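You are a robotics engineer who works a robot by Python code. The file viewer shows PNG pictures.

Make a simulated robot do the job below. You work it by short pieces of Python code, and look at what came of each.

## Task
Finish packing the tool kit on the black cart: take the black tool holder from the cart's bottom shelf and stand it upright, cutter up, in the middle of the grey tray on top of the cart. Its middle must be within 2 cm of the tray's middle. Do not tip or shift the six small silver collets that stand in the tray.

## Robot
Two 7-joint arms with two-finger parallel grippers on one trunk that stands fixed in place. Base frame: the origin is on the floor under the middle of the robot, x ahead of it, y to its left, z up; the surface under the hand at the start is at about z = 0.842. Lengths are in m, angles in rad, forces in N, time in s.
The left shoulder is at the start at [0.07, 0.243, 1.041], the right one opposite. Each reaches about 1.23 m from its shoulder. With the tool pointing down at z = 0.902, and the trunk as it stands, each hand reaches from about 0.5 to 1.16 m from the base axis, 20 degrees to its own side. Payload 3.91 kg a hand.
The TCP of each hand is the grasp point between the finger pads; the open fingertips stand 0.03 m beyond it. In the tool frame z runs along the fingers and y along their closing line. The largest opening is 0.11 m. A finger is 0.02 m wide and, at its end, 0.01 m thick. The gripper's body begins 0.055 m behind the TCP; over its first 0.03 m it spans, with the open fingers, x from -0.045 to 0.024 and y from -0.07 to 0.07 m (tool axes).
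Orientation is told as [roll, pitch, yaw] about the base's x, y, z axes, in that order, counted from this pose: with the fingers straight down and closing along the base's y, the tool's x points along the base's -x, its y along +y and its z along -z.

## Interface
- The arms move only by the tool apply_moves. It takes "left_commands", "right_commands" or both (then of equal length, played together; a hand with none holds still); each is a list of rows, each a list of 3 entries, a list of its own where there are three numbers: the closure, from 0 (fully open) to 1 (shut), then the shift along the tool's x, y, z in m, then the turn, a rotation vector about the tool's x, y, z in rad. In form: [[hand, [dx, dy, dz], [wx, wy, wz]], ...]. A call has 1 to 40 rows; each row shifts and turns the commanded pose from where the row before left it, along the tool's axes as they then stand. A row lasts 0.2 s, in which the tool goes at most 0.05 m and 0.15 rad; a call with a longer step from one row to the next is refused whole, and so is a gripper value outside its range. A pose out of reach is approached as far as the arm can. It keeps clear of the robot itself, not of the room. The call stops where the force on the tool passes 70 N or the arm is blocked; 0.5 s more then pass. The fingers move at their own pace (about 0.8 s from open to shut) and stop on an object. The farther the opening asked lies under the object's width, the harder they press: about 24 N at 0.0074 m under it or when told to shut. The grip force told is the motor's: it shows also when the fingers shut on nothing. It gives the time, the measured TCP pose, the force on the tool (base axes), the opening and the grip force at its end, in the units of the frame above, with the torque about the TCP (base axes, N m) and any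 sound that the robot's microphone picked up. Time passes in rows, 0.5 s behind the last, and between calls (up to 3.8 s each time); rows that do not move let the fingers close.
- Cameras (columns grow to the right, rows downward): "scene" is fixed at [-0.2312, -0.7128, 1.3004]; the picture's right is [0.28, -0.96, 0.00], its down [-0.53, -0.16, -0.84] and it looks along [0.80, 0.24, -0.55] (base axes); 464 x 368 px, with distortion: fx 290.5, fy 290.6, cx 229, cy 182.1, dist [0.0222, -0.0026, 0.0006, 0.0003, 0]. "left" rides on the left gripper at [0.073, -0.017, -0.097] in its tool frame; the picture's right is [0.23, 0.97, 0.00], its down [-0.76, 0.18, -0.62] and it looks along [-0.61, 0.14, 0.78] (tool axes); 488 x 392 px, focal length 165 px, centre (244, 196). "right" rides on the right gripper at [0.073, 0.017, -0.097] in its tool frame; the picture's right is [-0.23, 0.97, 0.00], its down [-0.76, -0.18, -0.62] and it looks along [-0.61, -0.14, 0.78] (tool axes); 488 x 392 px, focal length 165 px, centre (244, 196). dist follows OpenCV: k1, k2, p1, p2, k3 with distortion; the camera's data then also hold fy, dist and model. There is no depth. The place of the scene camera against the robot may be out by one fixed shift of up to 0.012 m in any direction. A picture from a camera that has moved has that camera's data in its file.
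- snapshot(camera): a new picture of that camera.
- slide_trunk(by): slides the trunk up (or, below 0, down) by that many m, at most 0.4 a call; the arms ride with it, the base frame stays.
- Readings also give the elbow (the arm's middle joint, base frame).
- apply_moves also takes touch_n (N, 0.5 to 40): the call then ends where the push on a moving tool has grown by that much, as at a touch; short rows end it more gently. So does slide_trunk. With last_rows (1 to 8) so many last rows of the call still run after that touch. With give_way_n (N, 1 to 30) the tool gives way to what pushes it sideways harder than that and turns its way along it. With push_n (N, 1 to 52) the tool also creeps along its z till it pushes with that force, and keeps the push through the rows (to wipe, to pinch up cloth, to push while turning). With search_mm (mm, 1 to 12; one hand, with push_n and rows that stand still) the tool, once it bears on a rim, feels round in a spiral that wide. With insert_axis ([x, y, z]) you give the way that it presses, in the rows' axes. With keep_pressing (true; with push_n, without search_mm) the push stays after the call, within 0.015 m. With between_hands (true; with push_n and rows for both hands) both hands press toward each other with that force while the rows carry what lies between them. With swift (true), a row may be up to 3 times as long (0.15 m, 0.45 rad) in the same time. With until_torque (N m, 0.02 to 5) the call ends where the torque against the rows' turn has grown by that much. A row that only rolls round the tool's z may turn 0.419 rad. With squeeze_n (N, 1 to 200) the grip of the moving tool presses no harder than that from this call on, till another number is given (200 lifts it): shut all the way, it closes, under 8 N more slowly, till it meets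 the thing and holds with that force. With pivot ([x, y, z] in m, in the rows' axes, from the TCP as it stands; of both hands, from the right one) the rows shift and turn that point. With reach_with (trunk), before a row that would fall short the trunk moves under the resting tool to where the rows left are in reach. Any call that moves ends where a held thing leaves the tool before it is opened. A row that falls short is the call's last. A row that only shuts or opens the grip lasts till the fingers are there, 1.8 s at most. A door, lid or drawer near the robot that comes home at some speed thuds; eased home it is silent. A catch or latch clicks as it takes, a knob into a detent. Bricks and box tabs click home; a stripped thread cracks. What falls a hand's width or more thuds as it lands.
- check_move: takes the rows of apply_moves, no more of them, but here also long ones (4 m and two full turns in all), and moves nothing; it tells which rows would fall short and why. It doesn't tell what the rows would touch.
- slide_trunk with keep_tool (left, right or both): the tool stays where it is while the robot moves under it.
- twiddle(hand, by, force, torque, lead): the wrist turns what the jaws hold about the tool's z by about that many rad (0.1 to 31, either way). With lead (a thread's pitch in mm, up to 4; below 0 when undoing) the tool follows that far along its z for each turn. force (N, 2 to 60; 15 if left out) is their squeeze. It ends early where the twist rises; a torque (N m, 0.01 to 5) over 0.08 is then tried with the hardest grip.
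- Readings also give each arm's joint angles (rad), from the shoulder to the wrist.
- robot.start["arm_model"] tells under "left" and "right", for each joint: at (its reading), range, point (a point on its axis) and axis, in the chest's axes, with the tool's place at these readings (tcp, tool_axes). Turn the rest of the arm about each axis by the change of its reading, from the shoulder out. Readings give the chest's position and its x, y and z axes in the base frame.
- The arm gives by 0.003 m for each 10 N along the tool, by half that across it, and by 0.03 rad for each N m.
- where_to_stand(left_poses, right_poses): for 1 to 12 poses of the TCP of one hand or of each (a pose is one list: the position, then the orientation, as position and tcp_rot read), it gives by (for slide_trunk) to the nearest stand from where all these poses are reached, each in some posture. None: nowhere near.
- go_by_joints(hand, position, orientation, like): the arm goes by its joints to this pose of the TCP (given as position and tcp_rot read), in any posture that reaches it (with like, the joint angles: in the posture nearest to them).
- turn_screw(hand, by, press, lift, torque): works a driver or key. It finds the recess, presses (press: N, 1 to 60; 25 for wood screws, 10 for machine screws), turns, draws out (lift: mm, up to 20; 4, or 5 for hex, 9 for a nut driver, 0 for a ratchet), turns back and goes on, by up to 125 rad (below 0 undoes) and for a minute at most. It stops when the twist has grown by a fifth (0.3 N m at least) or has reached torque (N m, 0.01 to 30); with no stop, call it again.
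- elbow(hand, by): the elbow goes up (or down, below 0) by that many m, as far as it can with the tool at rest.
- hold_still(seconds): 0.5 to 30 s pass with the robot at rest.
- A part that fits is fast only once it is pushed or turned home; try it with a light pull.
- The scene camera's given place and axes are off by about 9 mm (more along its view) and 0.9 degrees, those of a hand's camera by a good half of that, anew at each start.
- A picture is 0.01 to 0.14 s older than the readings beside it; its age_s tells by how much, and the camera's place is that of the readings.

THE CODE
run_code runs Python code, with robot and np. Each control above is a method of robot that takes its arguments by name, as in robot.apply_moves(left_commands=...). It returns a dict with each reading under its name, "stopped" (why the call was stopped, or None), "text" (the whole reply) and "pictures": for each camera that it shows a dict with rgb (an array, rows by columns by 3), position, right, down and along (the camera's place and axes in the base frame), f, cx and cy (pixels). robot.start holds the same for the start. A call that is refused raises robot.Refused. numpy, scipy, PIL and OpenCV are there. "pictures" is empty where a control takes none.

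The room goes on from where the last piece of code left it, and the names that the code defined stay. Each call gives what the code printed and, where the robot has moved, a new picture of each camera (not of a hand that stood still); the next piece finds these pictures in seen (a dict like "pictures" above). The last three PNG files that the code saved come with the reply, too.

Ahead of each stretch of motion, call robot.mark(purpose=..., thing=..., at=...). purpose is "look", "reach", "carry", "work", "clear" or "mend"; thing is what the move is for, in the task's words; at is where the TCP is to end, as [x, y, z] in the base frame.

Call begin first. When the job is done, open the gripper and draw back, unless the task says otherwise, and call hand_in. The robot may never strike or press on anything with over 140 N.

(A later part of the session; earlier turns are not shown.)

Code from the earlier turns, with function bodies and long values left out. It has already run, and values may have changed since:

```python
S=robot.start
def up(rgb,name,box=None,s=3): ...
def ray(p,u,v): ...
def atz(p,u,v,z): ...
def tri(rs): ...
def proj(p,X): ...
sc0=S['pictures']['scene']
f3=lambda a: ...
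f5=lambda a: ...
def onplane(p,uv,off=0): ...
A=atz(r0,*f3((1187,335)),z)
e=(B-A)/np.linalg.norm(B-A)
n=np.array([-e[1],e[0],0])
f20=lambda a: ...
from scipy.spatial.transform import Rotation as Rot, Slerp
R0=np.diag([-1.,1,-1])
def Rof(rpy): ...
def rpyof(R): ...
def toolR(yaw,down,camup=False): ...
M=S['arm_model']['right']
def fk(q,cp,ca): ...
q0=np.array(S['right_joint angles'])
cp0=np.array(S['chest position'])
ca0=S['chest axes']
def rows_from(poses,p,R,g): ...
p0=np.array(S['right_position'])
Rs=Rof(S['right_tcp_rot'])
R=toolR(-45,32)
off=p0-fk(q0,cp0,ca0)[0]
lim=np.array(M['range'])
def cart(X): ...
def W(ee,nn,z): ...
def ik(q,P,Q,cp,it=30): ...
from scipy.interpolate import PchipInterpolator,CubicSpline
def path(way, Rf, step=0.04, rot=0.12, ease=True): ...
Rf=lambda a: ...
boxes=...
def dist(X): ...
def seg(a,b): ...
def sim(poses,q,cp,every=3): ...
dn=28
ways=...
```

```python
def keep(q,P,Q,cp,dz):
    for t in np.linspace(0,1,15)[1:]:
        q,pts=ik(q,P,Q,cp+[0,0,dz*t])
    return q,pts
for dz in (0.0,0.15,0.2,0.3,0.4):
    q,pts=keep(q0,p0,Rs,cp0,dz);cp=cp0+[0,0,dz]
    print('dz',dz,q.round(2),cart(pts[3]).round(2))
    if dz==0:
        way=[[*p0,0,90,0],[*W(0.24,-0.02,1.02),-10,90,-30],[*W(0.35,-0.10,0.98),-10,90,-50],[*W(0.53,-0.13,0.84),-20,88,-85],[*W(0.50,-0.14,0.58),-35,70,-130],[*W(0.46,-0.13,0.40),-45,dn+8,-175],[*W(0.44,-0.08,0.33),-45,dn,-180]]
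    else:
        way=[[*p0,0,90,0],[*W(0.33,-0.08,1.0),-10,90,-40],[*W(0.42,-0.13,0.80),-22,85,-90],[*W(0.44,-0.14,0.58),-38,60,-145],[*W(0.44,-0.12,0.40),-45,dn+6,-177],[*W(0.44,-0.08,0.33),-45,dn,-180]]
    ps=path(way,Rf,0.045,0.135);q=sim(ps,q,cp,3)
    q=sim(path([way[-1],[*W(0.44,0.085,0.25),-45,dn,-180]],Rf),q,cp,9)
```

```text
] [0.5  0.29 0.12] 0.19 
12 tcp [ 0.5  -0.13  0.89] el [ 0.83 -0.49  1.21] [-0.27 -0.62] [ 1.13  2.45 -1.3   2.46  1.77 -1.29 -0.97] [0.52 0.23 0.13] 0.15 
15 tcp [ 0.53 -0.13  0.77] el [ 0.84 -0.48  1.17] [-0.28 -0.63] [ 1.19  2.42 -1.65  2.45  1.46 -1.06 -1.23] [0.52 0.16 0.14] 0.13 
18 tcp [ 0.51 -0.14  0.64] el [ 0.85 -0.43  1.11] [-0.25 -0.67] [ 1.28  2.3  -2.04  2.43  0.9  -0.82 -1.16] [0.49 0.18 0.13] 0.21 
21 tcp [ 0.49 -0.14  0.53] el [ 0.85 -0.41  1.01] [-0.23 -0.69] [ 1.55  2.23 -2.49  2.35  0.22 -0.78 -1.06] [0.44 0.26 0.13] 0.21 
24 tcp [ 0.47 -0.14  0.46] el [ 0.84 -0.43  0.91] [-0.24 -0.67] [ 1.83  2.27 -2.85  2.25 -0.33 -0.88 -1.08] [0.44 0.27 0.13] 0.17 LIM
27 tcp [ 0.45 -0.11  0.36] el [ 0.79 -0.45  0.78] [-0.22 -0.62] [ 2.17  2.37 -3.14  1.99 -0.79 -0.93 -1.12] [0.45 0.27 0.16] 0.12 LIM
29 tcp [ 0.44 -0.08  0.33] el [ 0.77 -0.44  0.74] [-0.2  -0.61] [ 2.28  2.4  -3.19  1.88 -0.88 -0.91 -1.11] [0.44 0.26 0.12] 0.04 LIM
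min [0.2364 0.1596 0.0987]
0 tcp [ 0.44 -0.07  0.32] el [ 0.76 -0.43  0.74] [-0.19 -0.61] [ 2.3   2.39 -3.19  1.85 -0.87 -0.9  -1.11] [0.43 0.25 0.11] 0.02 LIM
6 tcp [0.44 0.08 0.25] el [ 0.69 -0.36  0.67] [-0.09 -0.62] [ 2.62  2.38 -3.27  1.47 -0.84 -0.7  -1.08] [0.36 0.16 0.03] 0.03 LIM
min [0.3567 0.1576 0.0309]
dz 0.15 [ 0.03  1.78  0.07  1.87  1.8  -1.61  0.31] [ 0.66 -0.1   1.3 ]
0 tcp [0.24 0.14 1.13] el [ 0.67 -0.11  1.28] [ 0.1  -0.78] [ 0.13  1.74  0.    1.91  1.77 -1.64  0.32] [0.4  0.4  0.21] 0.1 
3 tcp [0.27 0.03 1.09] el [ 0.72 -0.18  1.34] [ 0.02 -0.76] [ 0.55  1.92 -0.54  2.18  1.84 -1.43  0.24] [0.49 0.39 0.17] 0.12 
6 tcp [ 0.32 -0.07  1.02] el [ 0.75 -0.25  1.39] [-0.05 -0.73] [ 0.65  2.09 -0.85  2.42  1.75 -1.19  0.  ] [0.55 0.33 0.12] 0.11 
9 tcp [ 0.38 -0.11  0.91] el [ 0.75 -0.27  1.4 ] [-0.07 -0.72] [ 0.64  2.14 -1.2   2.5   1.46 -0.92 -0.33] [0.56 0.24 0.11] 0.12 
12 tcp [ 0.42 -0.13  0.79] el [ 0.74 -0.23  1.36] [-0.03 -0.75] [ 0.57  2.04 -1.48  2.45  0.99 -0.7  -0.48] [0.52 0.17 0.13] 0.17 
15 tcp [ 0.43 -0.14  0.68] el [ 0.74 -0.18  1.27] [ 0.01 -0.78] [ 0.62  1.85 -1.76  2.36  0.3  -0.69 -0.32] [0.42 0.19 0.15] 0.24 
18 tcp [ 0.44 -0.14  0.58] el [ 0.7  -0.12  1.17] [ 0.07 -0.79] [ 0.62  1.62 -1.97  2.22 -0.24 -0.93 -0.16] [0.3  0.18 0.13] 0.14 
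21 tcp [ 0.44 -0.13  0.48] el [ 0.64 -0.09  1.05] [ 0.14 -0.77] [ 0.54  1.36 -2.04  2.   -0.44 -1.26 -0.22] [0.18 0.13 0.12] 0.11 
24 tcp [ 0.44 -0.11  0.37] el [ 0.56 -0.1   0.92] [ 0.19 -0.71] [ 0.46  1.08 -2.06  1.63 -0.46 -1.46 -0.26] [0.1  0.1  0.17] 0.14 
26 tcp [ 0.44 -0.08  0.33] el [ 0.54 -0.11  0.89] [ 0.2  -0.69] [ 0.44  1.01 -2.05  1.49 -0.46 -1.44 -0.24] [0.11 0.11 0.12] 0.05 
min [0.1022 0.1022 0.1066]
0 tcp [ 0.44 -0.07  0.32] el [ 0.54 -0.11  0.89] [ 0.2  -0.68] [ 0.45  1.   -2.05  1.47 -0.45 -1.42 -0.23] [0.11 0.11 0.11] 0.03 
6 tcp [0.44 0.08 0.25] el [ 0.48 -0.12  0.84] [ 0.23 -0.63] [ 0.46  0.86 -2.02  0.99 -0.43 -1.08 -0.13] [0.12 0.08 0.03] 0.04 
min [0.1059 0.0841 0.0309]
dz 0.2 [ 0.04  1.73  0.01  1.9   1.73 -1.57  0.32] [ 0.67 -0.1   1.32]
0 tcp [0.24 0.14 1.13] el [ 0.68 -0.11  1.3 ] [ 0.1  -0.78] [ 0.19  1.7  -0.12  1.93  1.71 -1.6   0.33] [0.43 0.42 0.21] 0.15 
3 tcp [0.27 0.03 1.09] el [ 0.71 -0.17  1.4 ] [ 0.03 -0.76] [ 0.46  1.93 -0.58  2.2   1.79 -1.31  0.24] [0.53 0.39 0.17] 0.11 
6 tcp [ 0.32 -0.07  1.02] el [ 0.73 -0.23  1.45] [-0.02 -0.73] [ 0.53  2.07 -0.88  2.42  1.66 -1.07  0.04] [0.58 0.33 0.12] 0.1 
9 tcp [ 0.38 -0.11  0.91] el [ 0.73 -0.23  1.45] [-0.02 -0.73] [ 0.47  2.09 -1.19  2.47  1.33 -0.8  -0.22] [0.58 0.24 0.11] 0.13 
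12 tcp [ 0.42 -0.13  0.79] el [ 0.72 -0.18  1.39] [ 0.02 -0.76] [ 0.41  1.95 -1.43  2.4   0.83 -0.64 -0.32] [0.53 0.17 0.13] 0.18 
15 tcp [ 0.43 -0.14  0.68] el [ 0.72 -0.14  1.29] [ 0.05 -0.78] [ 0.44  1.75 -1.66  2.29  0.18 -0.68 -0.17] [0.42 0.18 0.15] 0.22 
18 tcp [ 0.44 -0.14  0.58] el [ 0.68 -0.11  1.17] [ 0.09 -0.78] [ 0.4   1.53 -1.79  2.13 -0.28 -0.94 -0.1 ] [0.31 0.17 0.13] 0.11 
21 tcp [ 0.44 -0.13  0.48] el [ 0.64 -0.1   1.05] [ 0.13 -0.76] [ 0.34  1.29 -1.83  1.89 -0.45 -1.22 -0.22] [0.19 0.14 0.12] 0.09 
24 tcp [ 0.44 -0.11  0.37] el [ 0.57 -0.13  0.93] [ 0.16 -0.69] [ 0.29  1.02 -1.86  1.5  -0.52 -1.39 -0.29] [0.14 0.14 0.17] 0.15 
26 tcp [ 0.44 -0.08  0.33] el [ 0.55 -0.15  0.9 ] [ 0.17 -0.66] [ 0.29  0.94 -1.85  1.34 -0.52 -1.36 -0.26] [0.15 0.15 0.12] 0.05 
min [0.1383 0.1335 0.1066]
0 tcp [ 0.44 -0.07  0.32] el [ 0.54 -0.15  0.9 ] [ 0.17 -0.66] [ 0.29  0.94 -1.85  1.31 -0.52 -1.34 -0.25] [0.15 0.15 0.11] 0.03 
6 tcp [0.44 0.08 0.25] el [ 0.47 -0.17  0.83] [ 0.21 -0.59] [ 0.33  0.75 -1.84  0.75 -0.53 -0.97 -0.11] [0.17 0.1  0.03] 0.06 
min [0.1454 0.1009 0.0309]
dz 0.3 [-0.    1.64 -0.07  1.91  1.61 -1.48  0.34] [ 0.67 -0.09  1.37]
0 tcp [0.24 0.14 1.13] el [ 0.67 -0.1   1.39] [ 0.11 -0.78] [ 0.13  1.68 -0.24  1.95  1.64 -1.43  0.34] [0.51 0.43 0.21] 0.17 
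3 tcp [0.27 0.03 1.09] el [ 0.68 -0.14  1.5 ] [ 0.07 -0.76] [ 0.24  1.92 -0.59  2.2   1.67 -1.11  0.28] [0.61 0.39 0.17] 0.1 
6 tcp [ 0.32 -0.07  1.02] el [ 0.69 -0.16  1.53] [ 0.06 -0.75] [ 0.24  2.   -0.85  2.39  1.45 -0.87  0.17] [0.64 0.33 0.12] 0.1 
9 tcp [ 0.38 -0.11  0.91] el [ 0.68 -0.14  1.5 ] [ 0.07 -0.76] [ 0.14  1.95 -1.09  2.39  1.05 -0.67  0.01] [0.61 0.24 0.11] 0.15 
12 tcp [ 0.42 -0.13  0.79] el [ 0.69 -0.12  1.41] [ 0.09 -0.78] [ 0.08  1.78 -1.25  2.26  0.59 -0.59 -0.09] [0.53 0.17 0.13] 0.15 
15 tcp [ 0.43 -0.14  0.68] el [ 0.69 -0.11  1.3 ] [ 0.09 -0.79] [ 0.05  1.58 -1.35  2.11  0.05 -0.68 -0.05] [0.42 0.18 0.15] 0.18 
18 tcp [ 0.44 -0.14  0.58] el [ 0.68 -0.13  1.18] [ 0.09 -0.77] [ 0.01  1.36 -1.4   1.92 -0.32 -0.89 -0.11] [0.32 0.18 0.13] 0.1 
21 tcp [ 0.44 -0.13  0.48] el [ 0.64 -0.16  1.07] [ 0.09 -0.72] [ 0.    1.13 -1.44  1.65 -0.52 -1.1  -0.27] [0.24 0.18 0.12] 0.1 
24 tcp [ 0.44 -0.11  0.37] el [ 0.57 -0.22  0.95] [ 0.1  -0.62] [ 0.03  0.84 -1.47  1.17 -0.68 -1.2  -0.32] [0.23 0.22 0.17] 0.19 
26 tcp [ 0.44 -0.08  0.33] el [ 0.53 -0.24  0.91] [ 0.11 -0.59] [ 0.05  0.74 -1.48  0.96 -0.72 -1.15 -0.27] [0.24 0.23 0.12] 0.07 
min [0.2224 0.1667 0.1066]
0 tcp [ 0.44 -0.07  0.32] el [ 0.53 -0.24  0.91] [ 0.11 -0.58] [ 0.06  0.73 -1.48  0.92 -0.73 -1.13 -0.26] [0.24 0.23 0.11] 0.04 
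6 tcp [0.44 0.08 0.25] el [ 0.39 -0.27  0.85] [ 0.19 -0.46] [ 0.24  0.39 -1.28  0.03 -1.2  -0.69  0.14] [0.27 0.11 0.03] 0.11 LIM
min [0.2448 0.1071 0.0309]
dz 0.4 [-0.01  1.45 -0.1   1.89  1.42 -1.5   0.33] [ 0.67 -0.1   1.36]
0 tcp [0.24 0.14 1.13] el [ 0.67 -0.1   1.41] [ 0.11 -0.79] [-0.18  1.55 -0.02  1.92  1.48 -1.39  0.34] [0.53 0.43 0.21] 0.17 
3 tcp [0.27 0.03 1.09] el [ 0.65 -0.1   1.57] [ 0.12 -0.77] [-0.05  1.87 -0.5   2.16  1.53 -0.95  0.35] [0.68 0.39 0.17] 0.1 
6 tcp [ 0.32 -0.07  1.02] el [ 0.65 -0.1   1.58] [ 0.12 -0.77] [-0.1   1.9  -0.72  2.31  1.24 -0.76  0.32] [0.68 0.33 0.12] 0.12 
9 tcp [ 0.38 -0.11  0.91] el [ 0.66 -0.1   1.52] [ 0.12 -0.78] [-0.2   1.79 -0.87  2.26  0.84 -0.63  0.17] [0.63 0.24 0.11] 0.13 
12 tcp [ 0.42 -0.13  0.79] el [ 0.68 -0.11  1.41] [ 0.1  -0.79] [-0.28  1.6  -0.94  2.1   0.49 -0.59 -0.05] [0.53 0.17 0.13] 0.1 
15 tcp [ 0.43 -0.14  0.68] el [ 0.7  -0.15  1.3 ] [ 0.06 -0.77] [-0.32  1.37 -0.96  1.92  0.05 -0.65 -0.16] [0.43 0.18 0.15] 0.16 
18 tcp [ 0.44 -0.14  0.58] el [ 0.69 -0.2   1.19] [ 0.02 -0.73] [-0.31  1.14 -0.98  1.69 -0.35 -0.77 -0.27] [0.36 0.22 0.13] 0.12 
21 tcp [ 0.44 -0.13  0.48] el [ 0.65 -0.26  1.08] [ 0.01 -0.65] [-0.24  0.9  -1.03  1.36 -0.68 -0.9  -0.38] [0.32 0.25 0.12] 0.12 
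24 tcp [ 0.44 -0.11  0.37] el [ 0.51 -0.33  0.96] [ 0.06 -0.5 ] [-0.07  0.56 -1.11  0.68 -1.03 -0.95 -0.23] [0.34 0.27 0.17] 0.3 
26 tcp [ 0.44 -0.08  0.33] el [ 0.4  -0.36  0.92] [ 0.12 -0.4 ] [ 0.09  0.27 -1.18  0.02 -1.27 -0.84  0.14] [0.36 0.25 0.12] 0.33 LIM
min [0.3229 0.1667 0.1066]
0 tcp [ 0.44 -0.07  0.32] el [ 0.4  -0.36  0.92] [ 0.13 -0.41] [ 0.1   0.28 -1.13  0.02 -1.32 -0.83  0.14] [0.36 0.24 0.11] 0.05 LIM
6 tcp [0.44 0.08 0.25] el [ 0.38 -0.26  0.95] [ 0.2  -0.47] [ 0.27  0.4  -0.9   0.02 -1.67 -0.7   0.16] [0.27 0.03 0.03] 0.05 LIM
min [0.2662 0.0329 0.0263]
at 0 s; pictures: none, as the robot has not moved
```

```python
def elb(q,P,Q,cp,by):
    z0=fk(q,cp+off,ca0)[2][3][2]
    for _ in range(400):
        p,R,pts,axs=fk(q,cp+off,ca0)
        if abs(pts[3][2]-z0)>=abs(by):break
        J=np.vstack([np.cross(axs,p-pts).T,axs.T]);v=np.linalg.svd(J)[2][-1]
        s=np.sign((fk(q+1e-3*v,cp+off,ca0)[2][3][2]-pts[3][2])*by)
        q,_=ik(q+0.02*s*v,P,Q,cp)
    return q,pts
for dz,by in ((0.2,-0.15),(0.2,-0.2),(0.22,-0.25)):
    q,pts=keep(q0,p0,Rs,cp0,dz);cp=cp0+[0,0,dz]
    q,pts=elb(q,p0,Rs,cp,by)
    print('dz',dz,by,q.round(2),cart(pts[3]).round(2))
    way=[[*p0,0,90,0],[*W(0.36,-0.08,1.0),-10,90,-40],[*W(0.44,-0.13,0.80),-22,85,-90],[*W(0.44,-0.14,0.58),-38,60,-145],[*W(0.44,-0.12,0.40),-45,dn+6,-177],[*W(0.44,-0.08,0.33),-45,dn,-180]]
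    ps=path(way,Rf,0.045,0.135);q=sim(ps,q,cp,4)
    g=[*W(0.44,0.085,0.25),-45,dn,-180]
    q=sim(path([way[-1],g],Rf),q,cp,19)
    back=[g,[*W(0.44,0.06,0.32),-45,dn,-180],[*W(0.44,-0.08,0.38),-42,dn,-180],[*W(0.44,-0.10,0.6),-25,dn,-180],[*W(0.44,-0.085,0.93),-5,dn,-180],[*W(0.40,-0.02,1.02),-8,dn,-180],[*W(0.26,0.13,1.02),-30,dn,-180],[*W(0.2275,0.17,0.94),-37,dn,-180]]
    q=sim(path(back,Rf),q,cp,4)
```

```text
1.72  3.13  1.9   1.52 -1.9   0.34] [ 0.65 -0.08  1.16]
0 tcp [0.24 0.14 1.13] el [ 0.66 -0.09  1.17] [ 0.12 -0.78] [-3.01  1.7   3.28  1.93  1.55 -1.87  0.34] [0.3  0.3  0.21] 0.17 LIM
4 tcp [0.31 0.   1.08] el [ 0.68 -0.18  0.99] [ 0.05 -0.73] [-3.39  2.09  3.82  2.28  1.4  -2.18  0.17] [0.21 0.2  0.16] 0.09 LIM
8 tcp [ 0.38 -0.1   0.96] el [ 0.72 -0.38  0.9 ] [-0.12 -0.62] [-3.75  2.42  4.03  2.47  1.16 -2.11 -0.5 ] [0.38 0.25 0.11] 0.21 LIM
12 tcp [ 0.44 -0.13  0.8 ] el [ 0.76 -0.53  0.93] [-0.26 -0.54] [-4.03  2.61  3.91  2.39  0.87 -1.65 -1.24] [0.53 0.17 0.13] 0.15 LIM
16 tcp [ 0.44 -0.14  0.65] el [ 0.76 -0.59  0.93] [-0.29 -0.5 ] [-4.1   2.69  3.65  2.24  0.49 -1.13 -1.67] [0.58 0.2  0.14] 0.13 LIM
20 tcp [ 0.44 -0.14  0.52] el [ 0.7  -0.63  0.88] [-0.29 -0.43] [-4.01  2.82  3.46  1.98 -0.08 -0.68 -1.85] [0.59 0.27 0.12] 0.16 LIM
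24 tcp [ 0.44 -0.11  0.37] el [ 0.46 -0.68  0.74] [-0.15 -0.22] [-3.64  3.23  3.77  1.5  -0.95 -0.06 -1.89] [0.59 0.27 0.17] 0.23 LIM
26 tcp [ 0.44 -0.08  0.33] el [ 0.37 -0.65  0.71] [-0.06 -0.18] [-3.44  3.32  4.02  1.34 -1.07  0.16 -2.01] [0.58 0.26 0.12] 0.08 LIM
min [0.2026 0.1657 0.1066]
0 tcp [ 0.44 -0.07  0.32] el [ 0.36 -0.63  0.71] [-0.05 -0.19] [-3.42  3.3   4.03  1.31 -1.07  0.17 -2.02] [0.57 0.25 0.11] 0.03 LIM
6 tcp [0.44 0.08 0.25] el [ 0.33 -0.41  0.7 ] [ 0.13 -0.32] [-3.07  3.07  4.31  0.75 -1.03  0.37 -2.36] [0.43 0.16 0.03] 0.06 LIM
min [0.4268 0.1576 0.0309]
0 tcp [0.44 0.08 0.26] el [ 0.33 -0.43  0.7 ] [ 0.12 -0.31] [-3.1   3.09  4.26  0.82 -1.05  0.32 -2.29] [0.44 0.17 0.04] 0.08 LIM
4 tcp [ 0.44 -0.01  0.35] el [ 0.42 -0.6   0.71] [-0.07 -0.25] [-3.47  3.18  3.87  1.33 -1.1   0.04 -1.85] [0.56 0.19 0.13] 0.08 LIM
8 tcp [ 0.44 -0.09  0.46] el [ 0.6  -0.67  0.8 ] [-0.24 -0.33] [-3.84  3.02  3.57  1.71 -0.95 -0.16 -1.71] [0.59 0.26 0.09] 0.1 LIM
12 tcp [ 0.44 -0.1   0.62] el [ 0.76 -0.61  0.94] [-0.31 -0.48] [-4.15  2.71  3.5   2.04 -0.71 -0.28 -1.7 ] [0.59 0.28 0.08] 0.07 LIM
16 tcp [ 0.44 -0.1   0.77] el [ 0.84 -0.55  1.1 ] [-0.33 -0.58] [-4.48  2.51  3.73  2.28 -0.56 -0.24 -1.65] [0.59 0.24 0.1 ] 0.09 LIM
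20 tcp [ 0.44 -0.09  0.93] el [ 0.85 -0.52  1.27] [-0.32 -0.61] [-4.84  2.45  4.15  2.44 -0.39 -0.14 -1.56] [0.61 0.25 0.07] 0.11 LIM
24 tcp [0.38 0.   1.02] el [ 0.83 -0.39  1.35] [-0.21 -0.69] [-5.13  2.25  4.57  2.46 -0.13 -0.37 -1.44] [0.6  0.26 0.12] 0.11 LIM
28 tcp [0.27 0.12 1.02] el [ 0.76 -0.2   1.3 ] [-0.02 -0.77] [-5.23  1.86  4.83  2.34  0.18 -0.91 -1.46] [0.45 0.22 0.12] 0.13 LIM
32 tcp [0.23 0.17 0.94] el [ 0.69 -0.11  1.23] [ 0.08 -0.79] [-5.26  1.63  4.79  2.18  0.11 -1.11 -1.34] [0.36 0.14 0.04] 0.02 LIM
min [0.3613 0.1392 0.0359]
dz 0.2 -0.2 [-2.82  1.83  3.2   1.9   1.45 -2.01  0.33] [ 0.63 -0.08  1.12]
0 tcp [0.24 0.14 1.13] el [ 0.64 -0.09  1.12] [ 0.14 -0.77] [-2.92  1.82  3.28  1.93  1.46 -2.    0.33] [0.24 0.24 0.21] 0.09 LIM
4 tcp [0.31 0.   1.08] el [ 0.67 -0.18  0.98] [ 0.05 -0.72] [-3.36  2.1   3.81  2.28  1.39 -2.2   0.17] [0.2  0.19 0.16] 0.09 LIM
8 tcp [ 0.38 -0.1   0.96] el [ 0.72 -0.38  0.9 ] [-0.12 -0.62] [-3.73  2.43  4.02  2.47  1.15 -2.12 -0.5 ] [0.38 0.25 0.11] 0.21 LIM
12 tcp [ 0.44 -0.13  0.8 ] el [ 0.76 -0.53  0.92] [-0.26 -0.54] [-4.02  2.62  3.92  2.39  0.86 -1.66 -1.25] [0.53 0.17 0.13] 0.15 LIM
16 tcp [ 0.44 -0.14  0.65] el [ 0.76 -0.59  0.93] [-0.29 -0.5 ] [-4.1   2.69  3.66  2.24  0.49 -1.13 -1.68] [0.58 0.2  0.14] 0.13 LIM
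20 tcp [ 0.44 -0.14  0.52] el [ 0.7  -0.64  0.88] [-0.29 -0.42] [-4.01  2.83  3.46  1.98 -0.08 -0.68 -1.86] [0.59 0.27 0.12] 0.16 LIM
24 tcp [ 0.44 -0.11  0.37] el [ 0.46 -0.68  0.74] [-0.15 -0.22] [-3.64  3.23  3.77  1.5  -0.94 -0.06 -1.9 ] [0.59 0.27 0.17] 0.23 LIM
26 tcp [ 0.44 -0.08  0.33] el [ 0.37 -0.65  0.71] [-0.06 -0.18] [-3.45  3.31  4.01  1.34 -1.05  0.16 -2.02] [0.58 0.26 0.12] 0.08 LIM
min [0.1958 0.1657 0.1066]
0 tcp [ 0.44 -0.07  0.32] el [ 0.36 -0.63  0.71] [-0.05 -0.19] [-3.43  3.3   4.02  1.31 -1.05  0.17 -2.03] [0.57 0.25 0.11] 0.03 LIM
6 tcp [0.44 0.08 0.25] el [ 0.33 -0.41  0.7 ] [ 0.13 -0.32] [-3.07  3.07  4.3   0.75 -1.02  0.36 -2.37] [0.43 0.16 0.03] 0.06 LIM
min [0.4273 0.1576 0.0309]
0 tcp [0.44 0.08 0.26] el [ 0.33 -0.43  0.7 ] [ 0.12 -0.31] [-3.1   3.09  4.25  0.82 -1.04  0.32 -2.29] [0.44 0.17 0.04] 0.07 LIM
4 tcp [ 0.44 -0.01  0.35] el [ 0.42 -0.6   0.71] [-0.07 -0.25] [-3.47  3.18  3.87  1.33 -1.08  0.04 -1.86] [0.56 0.19 0.13] 0.08 LIM
8 tcp [ 0.44 -0.09  0.46] el [ 0.6  -0.67  0.8 ] [-0.24 -0.32] [-3.84  3.03  3.57  1.71 -0.93 -0.16 -1.73] [0.59 0.26 0.09] 0.1 LIM
12 tcp [ 0.44 -0.1   0.62] el [ 0.76 -0.61  0.94] [-0.31 -0.48] [-4.15  2.72  3.51  2.04 -0.7  -0.27 -1.71] [0.59 0.28 0.08] 0.07 LIM
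16 tcp [ 0.44 -0.1   0.77] el [ 0.84 -0.55  1.1 ] [-0.33 -0.58] [-4.48  2.51  3.73  2.28 -0.55 -0.23 -1.67] [0.59 0.24 0.1 ] 0.09 LIM
20 tcp [ 0.44 -0.09  0.93] el [ 0.85 -0.52  1.26] [-0.32 -0.61] [-4.84  2.45  4.15  2.44 -0.38 -0.14 -1.58] [0.61 0.25 0.07] 0.11 LIM
24 tcp [0.38 0.   1.02] el [ 0.83 -0.39  1.35] [-0.21 -0.69] [-5.13  2.25  4.57  2.46 -0.12 -0.37 -1.45] [0.6  0.26 0.12] 0.11 LIM
28 tcp [0.27 0.12 1.02] el [ 0.76 -0.2   1.29] [-0.02 -0.77] [-5.22  1.86  4.82  2.34  0.18 -0.91 -1.47] [0.45 0.22 0.12] 0.13 LIM
32 tcp [0.23 0.17 0.94] el [ 0.69 -0.12  1.23] [ 0.08 -0.79] [-5.25  1.63  4.78  2.18  0.11 -1.11 -1.34] [0.36 0.14 0.04] 0.02 LIM
min [0.361  0.1392 0.0359]
dz 0.22 -0.25 [-2.84  1.95  3.28  1.9   1.33 -2.11  0.3 ] [ 0.6  -0.08  1.08]
0 tcp [0.24 0.14 1.13] el [ 0.61 -0.09  1.07] [ 0.16 -0.75] [-2.9   1.96  3.34  1.94  1.34 -2.11  0.3 ] [0.2  0.2  0.21] 0.06 LIM
4 tcp [0.31 0.   1.08] el [ 0.66 -0.19  0.97] [ 0.05 -0.71] [-3.34  2.16  3.79  2.28  1.32 -2.23  0.13] [0.21 0.2  0.16] 0.09 LIM
8 tcp [ 0.38 -0.1   0.96] el [ 0.72 -0.39  0.91] [-0.13 -0.61] [-3.74  2.45  3.99  2.46  1.1  -2.09 -0.53] [0.39 0.25 0.11] 0.21 LIM
12 tcp [ 0.44 -0.13  0.8 ] el [ 0.76 -0.54  0.94] [-0.26 -0.54] [-4.03  2.62  3.88  2.36  0.84 -1.62 -1.25] [0.54 0.17 0.13] 0.15 LIM
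16 tcp [ 0.44 -0.14  0.65] el [ 0.76 -0.58  0.95] [-0.29 -0.5 ] [-4.09  2.69  3.62  2.21  0.48 -1.1  -1.67] [0.58 0.2  0.14] 0.13 LIM
20 tcp [ 0.44 -0.14  0.52] el [ 0.69 -0.63  0.89] [-0.28 -0.42] [-3.99  2.83  3.44  1.94 -0.11 -0.65 -1.84] [0.59 0.27 0.12] 0.16 LIM
24 tcp [ 0.44 -0.11  0.37] el [ 0.43 -0.68  0.75] [-0.13 -0.2 ] [-3.58  3.26  3.83  1.44 -1.01  0.01 -1.9 ] [0.59 0.27 0.17] 0.24 LIM
26 tcp [ 0.44 -0.08  0.33] el [ 0.34 -0.63  0.73] [-0.03 -0.18] [-3.39  3.33  4.1   1.27 -1.08  0.23 -2.07] [0.57 0.26 0.12] 0.08 LIM
min [0.1913 0.1657 0.1066]
0 tcp [ 0.44 -0.07  0.32] el [ 0.34 -0.62  0.72] [-0.02 -0.18] [-3.37  3.31  4.11  1.24 -1.08  0.24 -2.08] [0.57 0.25 0.11] 0.03 LIM
6 tcp [0.44 0.08 0.25] el [ 0.33 -0.38  0.72] [ 0.16 -0.34] [-3.02  3.03  4.39  0.62 -1.01  0.43 -2.48] [0.39 0.16 0.03] 0.07 LIM
min [0.3934 0.1576 0.0309]
0 tcp [0.44 0.08 0.26] el [ 0.32 -0.4   0.72] [ 0.14 -0.32] [-3.05  3.06  4.34  0.71 -1.03  0.39 -2.4 ] [0.42 0.17 0.04] 0.09 LIM
4 tcp [ 0.44 -0.01  0.35] el [ 0.39 -0.59  0.72] [-0.03 -0.23] [-3.4   3.21  3.98  1.26 -1.13  0.13 -1.91] [0.56 0.19 0.13] 0.09 LIM
8 tcp [ 0.44 -0.09  0.46] el [ 0.58 -0.67  0.81] [-0.23 -0.31] [-3.81  3.05  3.59  1.65 -1.04 -0.11 -1.66] [0.6  0.26 0.09] 0.12 LIM
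12 tcp [ 0.44 -0.1   0.62] el [ 0.75 -0.61  0.95] [-0.31 -0.48] [-4.13  2.72  3.48  1.99 -0.79 -0.26 -1.64] [0.6  0.28 0.08] 0.08 LIM
16 tcp [ 0.44 -0.1   0.77] el [ 0.84 -0.55  1.11] [-0.32 -0.58] [-4.45  2.51  3.69  2.24 -0.63 -0.23 -1.6 ] [0.59 0.24 0.1 ] 0.09 LIM
20 tcp [ 0.44 -0.09  0.93] el [ 0.86 -0.52  1.27] [-0.32 -0.62] [-4.81  2.44  4.09  2.42 -0.48 -0.15 -1.52] [0.62 0.25 0.07] 0.11 LIM
24 tcp [0.38 0.   1.02] el [ 0.83 -0.38  1.36] [-0.2 -0.7] [-5.11  2.23  4.51  2.44 -0.21 -0.39 -1.4 ] [0.61 0.26 0.12] 0.11 LIM
28 tcp [0.27 0.12 1.02] el [ 0.76 -0.2   1.31] [-0.02 -0.78] [-5.19  1.84  4.76  2.33  0.13 -0.91 -1.44] [0.46 0.22 0.12] 0.13 LIM
32 tcp [0.23 0.17 0.94] el [ 0.69 -0.11  1.25] [ 0.09 -0.79] [-5.22  1.61  4.72  2.16  0.08 -1.11 -1.31] [0.37 0.14 0.04] 0.02 LIM
min [0.3724 0.1392 0.0359]
at 0 s; pictures: none, as the robot has not moved
```

```python
for dz,dd in ((0.4,0.25),(0.36,0.2)):
    q,pts=keep(q0,p0,Rs,cp0,dz);cp=cp0+[0,0,dz]
    print('dz',dz,q.round(2),cart(pts[3]).round(2))
    way=[[*p0,0,90,0],[*W(0.29,-0.09,1.02),-10,90,-40],[*W(0.37,-0.15,0.82),-25,75,-100],[*W(0.43,-0.14,0.66),-40,45,-160],[*W(0.44,-0.12,0.35+dd),-45,dn,-180]]
    ps=path(way,Rf,0.045,0.135);q=sim(ps,q,cp,4)
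    cp=cp-[0,0,dd]
    g=[*W(0.44,0.085,0.25),-45,dn,-180]
    q=sim(path([[*W(0.44,-0.12,0.35),-45,dn,-180],g],Rf),q,cp,19)
    back=[g,[*W(0.44,0.06,0.32),-45,dn,-180],[*W(0.43,-0.08,0.38),-45,dn,-180],[*W(0.35,-0.11,0.6),-42,dn,-180]]
    q=sim(path(back,Rf),q,cp,6)
    cp=cp+[0,0,dd]
    back=[[*W(0.35,-0.11,0.6+dd),-42,dn,-180],[*W(0.31,-0.09,0.98),-40,dn,-180],[*W(0.28,-0.0,1.03),-38,dn,-180],[*W(0.235,0.14,1.02),-37,dn,-180],[*W(0.2275,0.17,0.94),-37,dn,-180]]
    q=sim(path(back,Rf),q,cp,4)
```

```text
dz 0.4 [-0.01  1.45 -0.1   1.89  1.42 -1.5   0.33] [ 0.67 -0.1   1.36]
0 tcp [0.24 0.14 1.13] el [ 0.67 -0.1   1.4 ] [ 0.11 -0.79] [-0.14  1.52 -0.04  1.92  1.46 -1.42  0.34] [0.52 0.43 0.21] 0.13 
4 tcp [ 0.26 -0.01  1.08] el [ 0.66 -0.1   1.56] [ 0.12 -0.77] [-0.06  1.85 -0.51  2.25  1.43 -0.95  0.39] [0.67 0.38 0.16] 0.08 
8 tcp [ 0.32 -0.12  0.96] el [ 0.66 -0.09  1.52] [ 0.12 -0.78] [-0.19  1.8  -0.74  2.35  0.92 -0.76  0.25] [0.64 0.29 0.12] 0.16 
12 tcp [ 0.37 -0.15  0.83] el [ 0.68 -0.11  1.41] [ 0.1  -0.79] [-0.3   1.59 -0.88  2.24  0.25 -0.76  0.12] [0.53 0.23 0.14] 0.15 
16 tcp [ 0.4  -0.15  0.74] el [ 0.7  -0.15  1.31] [ 0.06 -0.77] [-0.35  1.4  -0.95  2.06 -0.23 -0.89 -0.1 ] [0.44 0.23 0.17] 0.11 
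20 tcp [ 0.43 -0.14  0.66] el [ 0.7  -0.19  1.21] [ 0.02 -0.74] [-0.33  1.19 -1.02  1.83 -0.58 -1.11 -0.38] [0.37 0.24 0.13] 0.07 
24 tcp [ 0.44 -0.12  0.6 ] el [ 0.67 -0.24  1.13] [ 0.01 -0.69] [-0.27  1.02 -1.06  1.58 -0.78 -1.3  -0.57] [0.34 0.25 0.09] 0.03 
min [0.3351 0.2255 0.0937]
0 tcp [ 0.44 -0.11  0.34] el [ 0.67 -0.23  0.88] [ 0.02 -0.69] [-0.26  1.02 -1.06  1.56 -0.78 -1.28 -0.57] [0.23 0.23 0.15] 0.02 
7 tcp [0.44 0.08 0.25] el [ 0.58 -0.22  0.8 ] [ 0.09 -0.63] [-0.01  0.85 -1.05  0.99 -0.85 -0.88 -0.45] [0.22 0.12 0.03] 0.04 
min [0.2204 0.1213 0.0309]
0 tcp [0.44 0.08 0.26] el [ 0.59 -0.22  0.81] [ 0.09 -0.64] [-0.02  0.88 -1.05  1.05 -0.83 -0.9  -0.47] [0.22 0.12 0.04] 0.06 
6 tcp [ 0.43 -0.08  0.38] el [ 0.68 -0.21  0.91] [ 0.03 -0.71] [-0.25  1.08 -1.04  1.65 -0.73 -1.28 -0.61] [0.21 0.21 0.14] 0.09 
12 tcp [ 0.35 -0.11  0.59] el [ 0.7  -0.15  1.03] [ 0.06 -0.76] [-0.28  1.34 -1.    2.17 -0.6  -1.5  -0.8 ] [0.2  0.18 0.09] 0.05 
13 tcp [ 0.35 -0.11  0.6 ] el [ 0.7  -0.15  1.04] [ 0.06 -0.77] [-0.27  1.35 -0.99  2.19 -0.59 -1.5  -0.81] [0.21 0.17 0.08] 0.02 
min [0.197  0.1163 0.0437]
0 tcp [ 0.35 -0.11  0.86] el [ 0.7  -0.14  1.29] [ 0.06 -0.77] [-0.27  1.37 -0.99  2.21 -0.58 -1.51 -0.81] [0.43 0.28 0.09] 0.03 
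4 tcp [ 0.31 -0.08  0.99] el [ 0.69 -0.11  1.39] [ 0.09 -0.79] [-0.21  1.55 -0.91  2.43 -0.42 -1.53 -0.88] [0.51 0.31 0.1 ] 0.06 
8 tcp [0.26 0.05 1.03] el [ 0.68 -0.1   1.43] [ 0.11 -0.79] [-0.08  1.62 -0.76  2.3  -0.2  -1.29 -1.  ] [0.55 0.26 0.12] 0.06 
12 tcp [0.23 0.16 0.98] el [ 0.67 -0.11  1.33] [ 0.11 -0.78] [ 0.01  1.42 -0.68  2.01 -0.16 -1.09 -1.21] [0.45 0.18 0.07] 0.07 
14 tcp [0.23 0.17 0.94] el [ 0.66 -0.11  1.29] [ 0.11 -0.77] [ 0.01  1.35 -0.69  1.94 -0.2  -1.06 -1.22] [0.42 0.14 0.04] 0.02 
min [0.4168 0.1392 0.0359]
dz 0.36 [-0.03  1.5  -0.05  1.9   1.48 -1.52  0.33] [ 0.67 -0.1   1.35]
0 tcp [0.24 0.14 1.13] el [ 0.68 -0.1   1.33] [ 0.1  -0.78] [-0.18  1.45  0.13  1.94  1.44 -1.56  0.33] [0.45 0.43 0.21] 0.18 
4 tcp [ 0.26 -0.01  1.08] el [ 0.72 -0.2   1.2 ] [ 0.01 -0.75] [-0.53  1.16  0.48  2.27  1.24 -1.73  0.21] [0.37 0.35 0.16] 0.08 
8 tcp [ 0.32 -0.12  0.96] el [ 0.78 -0.33  1.17] [-0.13 -0.7 ] [-0.87  0.95  0.51  2.4   0.96 -1.54 -0.33] [0.44 0.29 0.12] 0.16 
12 tcp [ 0.37 -0.15  0.83] el [ 0.81 -0.39  1.19] [-0.19 -0.67] [-1.04  0.89  0.33  2.3   0.56 -1.11 -0.78] [0.5  0.23 0.14] 0.11 
16 tcp [ 0.4  -0.15  0.74] el [ 0.8  -0.42  1.18] [-0.21 -0.65] [-1.04  0.85  0.13  2.16  0.06 -0.85 -0.99] [0.51 0.24 0.17] 0.14 
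20 tcp [ 0.43 -0.14  0.66] el [ 0.77 -0.48  1.1 ] [-0.23 -0.58] [-0.91  0.68 -0.01  1.92 -0.57 -0.75 -1.1 ] [0.53 0.28 0.13] 0.17 
24 tcp [ 0.44 -0.12  0.55] el [ 0.69 -0.52  1.  ] [-0.2 -0.5] [-0.7   0.49 -0.07  1.56 -1.2  -0.74 -0.98] [0.54 0.29 0.09] 0.07 
min [0.3705 0.2256 0.0935]
0 tcp [ 0.44 -0.11  0.34] el [ 0.69 -0.52  0.8 ] [-0.19 -0.5 ] [-0.68  0.49 -0.07  1.53 -1.2  -0.72 -0.97] [0.51 0.28 0.15] 0.02 
7 tcp [0.44 0.08 0.25] el [ 0.57 -0.37  0.73] [-0.   -0.52] [-0.25  0.54 -0.16  0.95 -1.39 -0.53 -0.68] [0.38 0.16 0.03] 0.05 
min [0.3767 0.1576 0.0309]
0 tcp [0.44 0.08 0.26] el [ 0.58 -0.37  0.74] [-0.02 -0.52] [-0.29  0.55 -0.14  1.01 -1.34 -0.52 -0.74] [0.38 0.16 0.04] 0.06 
6 tcp [ 0.43 -0.08  0.38] el [ 0.7  -0.51  0.81] [-0.2  -0.51] [-0.7   0.52 -0.03  1.62 -1.08 -0.72 -1.1 ] [0.51 0.25 0.14] 0.09 
12 tcp [ 0.35 -0.11  0.59] el [ 0.76 -0.5   0.88] [-0.24 -0.56] [-0.88  0.62  0.04  2.14 -0.77 -0.95 -1.46] [0.5  0.3  0.09] 0.05 
13 tcp [ 0.35 -0.11  0.6 ] el [ 0.76 -0.5   0.89] [-0.23 -0.57] [-0.89  0.63  0.05  2.17 -0.75 -0.97 -1.48] [0.5  0.3  0.08] 0.02 
min [0.3834 0.1411 0.0437]
0 tcp [ 0.35 -0.11  0.81] el [ 0.77 -0.5   1.09] [-0.24 -0.57] [-0.9   0.64  0.06  2.2  -0.73 -0.98 -1.49] [0.54 0.28 0.09] 0.03 
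4 tcp [ 0.32 -0.1   0.95] el [ 0.79 -0.45  1.14] [-0.22 -0.62] [-0.96  0.76  0.2   2.45 -0.51 -1.14 -1.63] [0.51 0.31 0.09] 0.07 
8 tcp [0.28 0.01 1.03] el [ 0.77 -0.32  1.16] [-0.12 -0.7 ] [-0.82  0.96  0.34  2.42 -0.18 -1.2  -1.72] [0.42 0.28 0.13] 0.07 
12 tcp [0.23 0.15 1.01] el [ 0.71 -0.21  1.17] [ 0.   -0.74] [-0.49  1.13  0.13  2.13 -0.05 -1.1  -1.7 ] [0.35 0.21 0.11] 0.1 
15 tcp [0.23 0.17 0.94] el [ 0.69 -0.21  1.13] [ 0.02 -0.72] [-0.37  1.06 -0.02  2.   -0.15 -1.02 -1.68] [0.32 0.14 0.04] 0.02 
min [0.3218 0.1391 0.0359]
at 0 s; pictures: none, as the robot has not moved
```

```python
robot.mark(purpose='reach',thing='black tool holder',at=[0.405,-0.751,0.25])
r=robot.slide_trunk(by=0.4,keep_tool='right')
print(r['text'])
```

```text
t: 6.6
left_position: [0.7303, -0.0074, 1.5746]
left_tcp_rot: [0.001, 0.003, 0.001]
left_force: [-0.3, -1.0, 0.0]
left_torque: [0.04, -0.01, -0.02]
left_finger_gap: 0.1098
left_grip_force: 0.0
left_joint angles: [1.758, 0.403, -1.18, 1.639, -1.354, 2.012, -1.824]
left_elbow: [0.5656, 0.4213, 1.5488]
right_position: [0.5983, -0.656, 1.133]
right_tcp_rot: [0.001, 0.004, 0.003]
right_force: [-0.2, 1.0, 0.7]
right_torque: [-0.01, 0.0, 0.01]
right_finger_gap: 0.11
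right_grip_force: 0.1
right_joint angles: [-0.389, 1.703, 0.077, 1.894, 1.585, -1.229, 0.351]
right_elbow: [0.1335, -0.7771, 1.4935]
trunk travel left (down, up): [-0.886, 0.054]
chest position: [0.0133, -0.0052, 1.4395]
chest axes: [[1.0, 0.0, -0.0085], [0.0, 1.0, 0.004], [0.0085, -0.004, 1.0]]
at 7 s; pictures: scene, left
```

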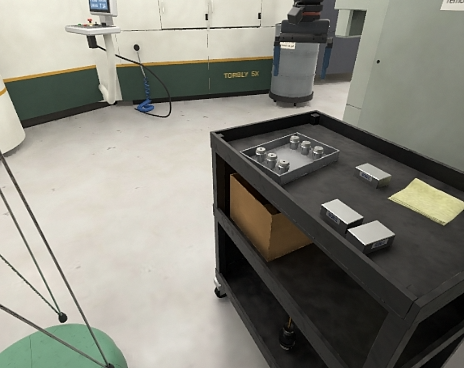

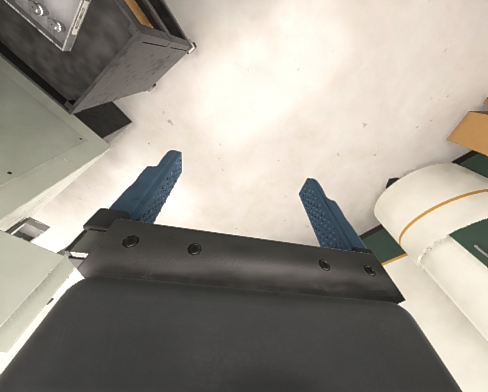

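```python
sc1=seen['scene'];l1=seen['left']
def state(r):
    global off
    q=np.array(r['right_joint angles']);cp=np.array(r['chest position']);p=np.array(r['right_position']);R=Rof(r['right_tcp_rot'])
    off=p-fk(q,cp,ca0)[0]
    return q,cp,p,R
q1,cp1,p1,R1=state(r);print(off)
dd=0.25
for way in ([[*p1,0,90,0],[*W(0.29,-0.09,1.02),-10,90,-40],[*W(0.37,-0.15,0.82),-25,75,-100],[*W(0.43,-0.14,0.66),-40,45,-160],[*W(0.44,-0.12,0.35+dd),-45,dn,-180]],
  [[*p1,0,90,0],[*W(0.36,-0.09,1.03),-10,90,-30],[*W(0.44,-0.16,0.82),-25,75,-90],[*W(0.44,-0.145,0.66),-40,45,-160],[*W(0.44,-0.12,0.35+dd),-45,dn,-180]]):
    ps=path(way,Rf,0.045,0.135);q=sim(ps,q1,cp1,3)
    print(robot.check_move(right_commands=rows_from(ps,p1,R1,0))['text'])
    cp=cp1-[0,0,dd]
    g=[*W(0.44,0.085,0.25),-45,dn,-180]
    q=sim(path([[*W(0.44,-0.12,0.35),-45,dn,-180],g],Rf),q,cp,19)
up(sc1['rgb'],'a.png',(200,95,360,200),8)
```

```text
[ 0.0043 -0.0034 -0.0076]
0 tcp [0.24 0.14 1.13] el [ 0.66 -0.09  1.47] [ 0.13 -0.79] [-0.3   1.66  0.02  1.93  1.55 -1.27  0.35] [0.58 0.43 0.21] 0.08 
3 tcp [0.25 0.03 1.1 ] el [ 0.66 -0.1   1.55] [ 0.12 -0.77] [-0.07  1.83 -0.43  2.17  1.51 -1.01  0.39] [0.66 0.4  0.18] 0.09 
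6 tcp [ 0.28 -0.08  1.03] el [ 0.65 -0.1   1.56] [ 0.13 -0.77] [-0.12  1.85 -0.62  2.35  1.21 -0.85  0.36] [0.67 0.34 0.14] 0.12 
9 tcp [ 0.33 -0.13  0.93] el [ 0.66 -0.09  1.5 ] [ 0.12 -0.78] [-0.23  1.76 -0.78  2.33  0.75 -0.74  0.23] [0.62 0.27 0.13] 0.18 
12 tcp [ 0.37 -0.15  0.83] el [ 0.68 -0.11  1.41] [ 0.1  -0.79] [-0.31  1.59 -0.87  2.24  0.25 -0.76  0.12] [0.53 0.23 0.14] 0.15 
15 tcp [ 0.39 -0.15  0.76] el [ 0.7  -0.13  1.33] [ 0.07 -0.78] [-0.35  1.44 -0.93  2.11 -0.12 -0.85 -0.05] [0.46 0.23 0.16] 0.12 
18 tcp [ 0.42 -0.15  0.7 ] el [ 0.71 -0.17  1.26] [ 0.04 -0.76] [-0.36  1.3  -0.98  1.96 -0.43 -0.99 -0.24] [0.41 0.24 0.16] 0.09 
21 tcp [ 0.43 -0.13  0.64] el [ 0.7  -0.21  1.18] [ 0.02 -0.72] [-0.32  1.13 -1.03  1.75 -0.65 -1.17 -0.45] [0.36 0.25 0.12] 0.07 
24 tcp [ 0.44 -0.12  0.6 ] el [ 0.68 -0.24  1.13] [ 0.01 -0.69] [-0.28  1.02 -1.05  1.58 -0.78 -1.3  -0.58] [0.34 0.25 0.09] 0.03 
min [0.3356 0.2255 0.0937]
every row is in reach
0 tcp [ 0.44 -0.11  0.34] el [ 0.67 -0.24  0.88] [ 0.01 -0.69] [-0.27  1.01 -1.05  1.56 -0.78 -1.27 -0.57] [0.24 0.24 0.15] 0.02 
7 tcp [0.44 0.08 0.25] el [ 0.58 -0.22  0.8 ] [ 0.09 -0.63] [-0.01  0.85 -1.04  0.99 -0.85 -0.88 -0.45] [0.22 0.12 0.03] 0.04 
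min [0.2211 0.1215 0.0309]
0 tcp [0.24 0.14 1.13] el [ 0.67 -0.09  1.45] [ 0.12 -0.79] [-0.22  1.63 -0.05  1.92  1.53 -1.3   0.36] [0.57 0.43 0.21] 0.17 
3 tcp [0.29 0.04 1.11] el [ 0.66 -0.12  1.59] [ 0.11 -0.76] [ 0.03  1.91 -0.58  2.16  1.57 -0.93  0.4 ] [0.69 0.41 0.19] 0.11 
6 tcp [ 0.34 -0.07  1.05] el [ 0.66 -0.13  1.63] [ 0.1  -0.75] [ 0.01  1.99 -0.84  2.34  1.3  -0.71  0.43] [0.71 0.36 0.15] 0.12 
9 tcp [ 0.4  -0.13  0.95] el [ 0.67 -0.12  1.57] [ 0.1  -0.77] [-0.03  1.88 -1.08  2.34  0.74 -0.58  0.45] [0.68 0.29 0.13] 0.22 
12 tcp [ 0.44 -0.16  0.85] el [ 0.69 -0.11  1.47] [ 0.09 -0.79] [-0.03  1.71 -1.27  2.25  0.15 -0.62  0.49] [0.59 0.24 0.15] 0.17 
15 tcp [ 0.44 -0.16  0.78] el [ 0.69 -0.11  1.39] [ 0.09 -0.79] [-0.06  1.56 -1.31  2.13 -0.17 -0.75  0.33] [0.51 0.23 0.16] 0.08 
18 tcp [ 0.44 -0.15  0.73] el [ 0.69 -0.13  1.32] [ 0.08 -0.78] [-0.07  1.43 -1.34  2.02 -0.37 -0.91  0.09] [0.45 0.23 0.18] 0.09 
21 tcp [ 0.44 -0.15  0.67] el [ 0.68 -0.14  1.25] [ 0.07 -0.76] [-0.06  1.29 -1.38  1.89 -0.52 -1.1  -0.17] [0.38 0.23 0.15] 0.09 
24 tcp [ 0.44 -0.13  0.62] el [ 0.65 -0.17  1.16] [ 0.07 -0.72] [-0.04  1.12 -1.41  1.67 -0.64 -1.32 -0.4 ] [0.32 0.22 0.11] 0.08 
26 tcp [ 0.44 -0.12  0.6 ] el [ 0.64 -0.18  1.14] [ 0.08 -0.7 ] [-0.03  1.06 -1.41  1.58 -0.68 -1.39 -0.47] [0.31 0.22 0.09] 0.03 
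min [0.307  0.2183 0.0937]
every row is in reach
0 tcp [ 0.44 -0.11  0.34] el [ 0.63 -0.18  0.89] [ 0.08 -0.7 ] [-0.02  1.06 -1.41  1.56 -0.67 -1.37 -0.46] [0.18 0.18 0.15] 0.02 
7 tcp [0.44 0.08 0.25] el [ 0.55 -0.18  0.82] [ 0.14 -0.64] [ 0.15  0.89 -1.39  0.99 -0.71 -0.96 -0.35] [0.18 0.11 0.03] 0.04 
min [0.1757 0.1057 0.0309]
at 7 s; pictures: scene, a.png
```

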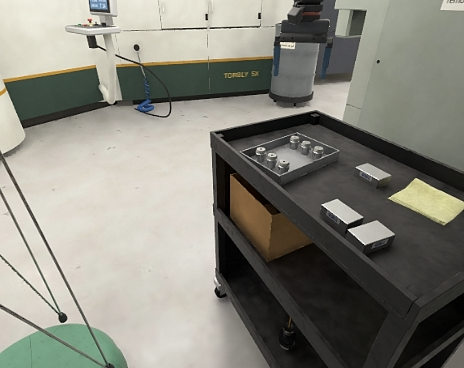

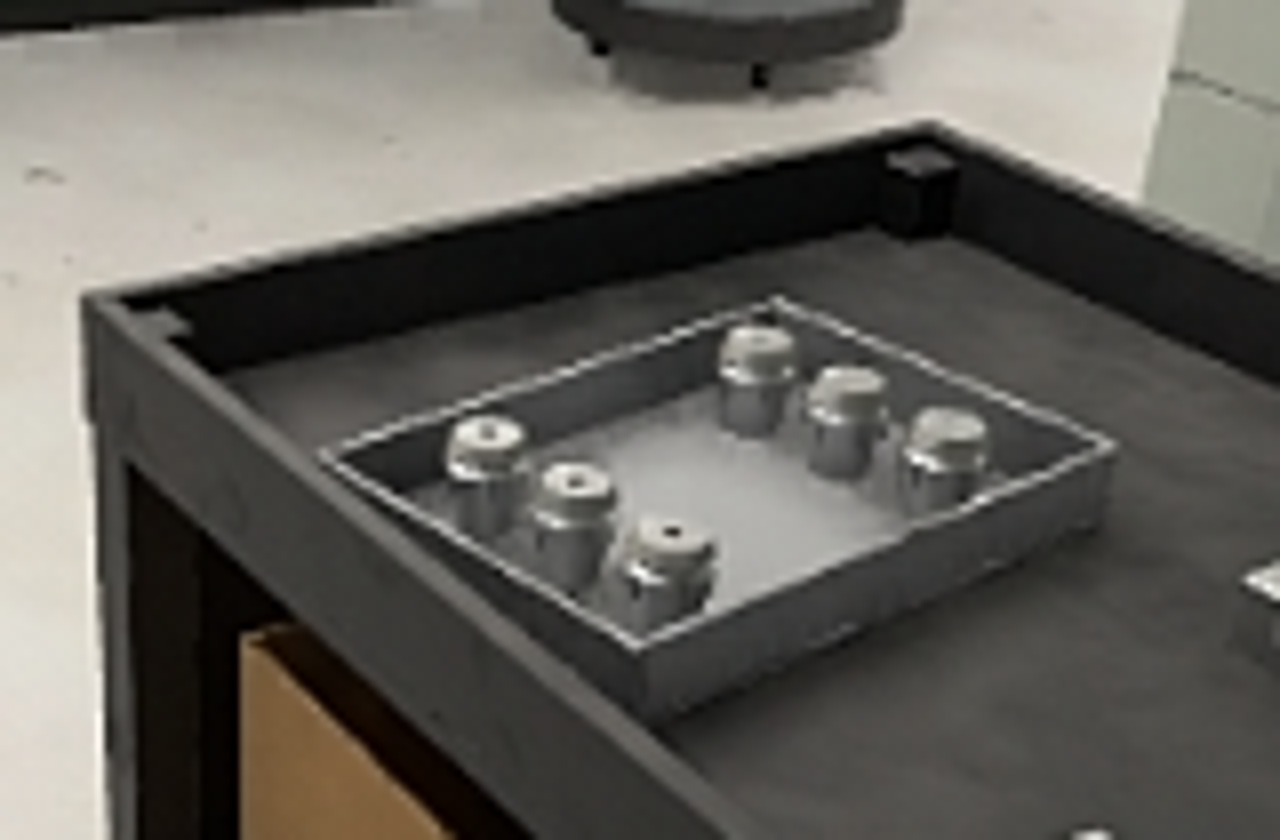

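```python
way=[[*p1,0,90,0],[*W(0.29,-0.09,1.03),-10,90,-40],[*W(0.37,-0.155,0.82),-25,75,-100],[*W(0.43,-0.145,0.66),-40,45,-160],[*W(0.44,-0.13,0.60),-45,dn,-180]]
ps=path(way,Rf,0.045,0.135)
rows=rows_from(ps,p1,R1,0)
c=robot.check_move(right_commands=rows)['text'];print(c)
if c.startswith('every'):
    r=robot.apply_moves(right_commands=rows);print(r['text']);rA=r
    print(cart(r['right_elbow']),cart(r['right_position']))
```

```text
every row is in reach
t: 12.8
left_position: [0.7298, -0.0081, 1.5756]
left_tcp_rot: [0.001, 0.003, 0.001]
left_force: [-0.3, -0.1, 0.2]
left_torque: [0.0, -0.01, 0.0]
left_finger_gap: 0.1098
left_grip_force: 0.2
left_joint angles: [1.756, 0.4, -1.182, 1.63, -1.358, 2.012, -1.829]
left_elbow: [0.5732, 0.4228, 1.5505]
right_position: [0.2529, -0.6003, 0.6003]
right_tcp_rot: [-0.011, 1.084, 2.343]
right_force: [-0.4, 0.9, -0.1]
right_torque: [-0.01, 0.01, -0.02]
right_finger_gap: 0.11
right_grip_force: 0.1
right_joint angles: [-0.288, 1.004, -1.042, 1.574, -0.799, -1.3, -0.571]
right_elbow: [-0.0014, -0.6813, 1.1322]
right joints allow a turn about the tool's z of: [4.189, -2.618]
trunk travel left (down, up): [-0.886, 0.054]
chest position: [0.0083, -0.0038, 1.4393]
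chest axes: [[1.0, 0.0, -0.0063], [0.0, 1.0, 0.0031], [0.0063, -0.0031, 1.0]]
[ 0.6784 -0.2513  1.1322] [ 0.4411 -0.1292  0.6003]
at 13 s; pictures: scene, right
```

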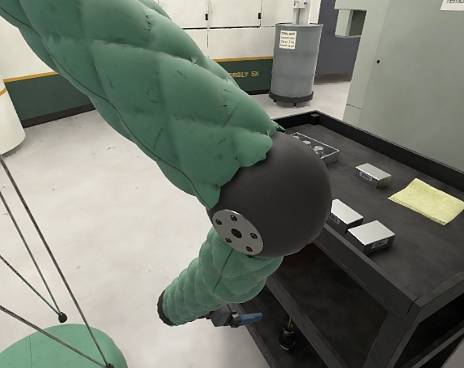

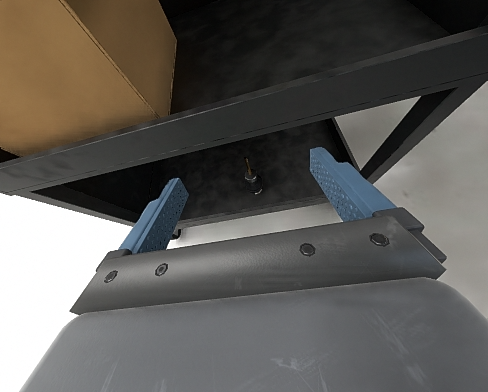

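```python
pA=seen['right']
r=robot.slide_trunk(by=-0.25);print(r['text']);rB=r
pB=robot.snapshot(camera='right')['pictures']['right']
gam=lambda x,g=0.55:(255*(x/255.)**g).astype(np.uint8)
up(gam(pA['rgb']),'a.png',(200,130,320,230),10)
up(gam(pB['rgb']),'b.png',None,3)
```

```text
t: 16.5
left_position: [0.7303, -0.0079, 1.325]
left_tcp_rot: [0.001, 0.003, 0.001]
left_force: [0.0, 1.0, 0.0]
left_torque: [-0.01, -0.02, 0.01]
left_finger_gap: 0.1098
left_grip_force: 0.2
left_joint angles: [1.758, 0.398, -1.183, 1.625, -1.358, 2.011, -1.833]
left_elbow: [0.5693, 0.4219, 1.3007]
right_position: [0.2509, -0.5999, 0.351]
right_tcp_rot: [-0.01, 1.086, 2.342]
right_force: [0.6, -0.5, 1.3]
right_torque: [0.0, 0.01, -0.01]
right_finger_gap: 0.11
right_grip_force: 0.0
right_joint angles: [-0.29, 1.002, -1.037, 1.574, -0.799, -1.299, -0.572]
right_elbow: [-0.0018, -0.6804, 0.8789]
trunk travel left (down, up): [-0.636, 0.304]
chest position: [0.0071, -0.0039, 1.1904]
chest axes: [[1.0, 0.0, -0.0061], [0.0, 1.0, 0.0029], [0.0061, -0.0029, 1.0]]
at 16 s; pictures: scene, right, left, a.png, b.png
```

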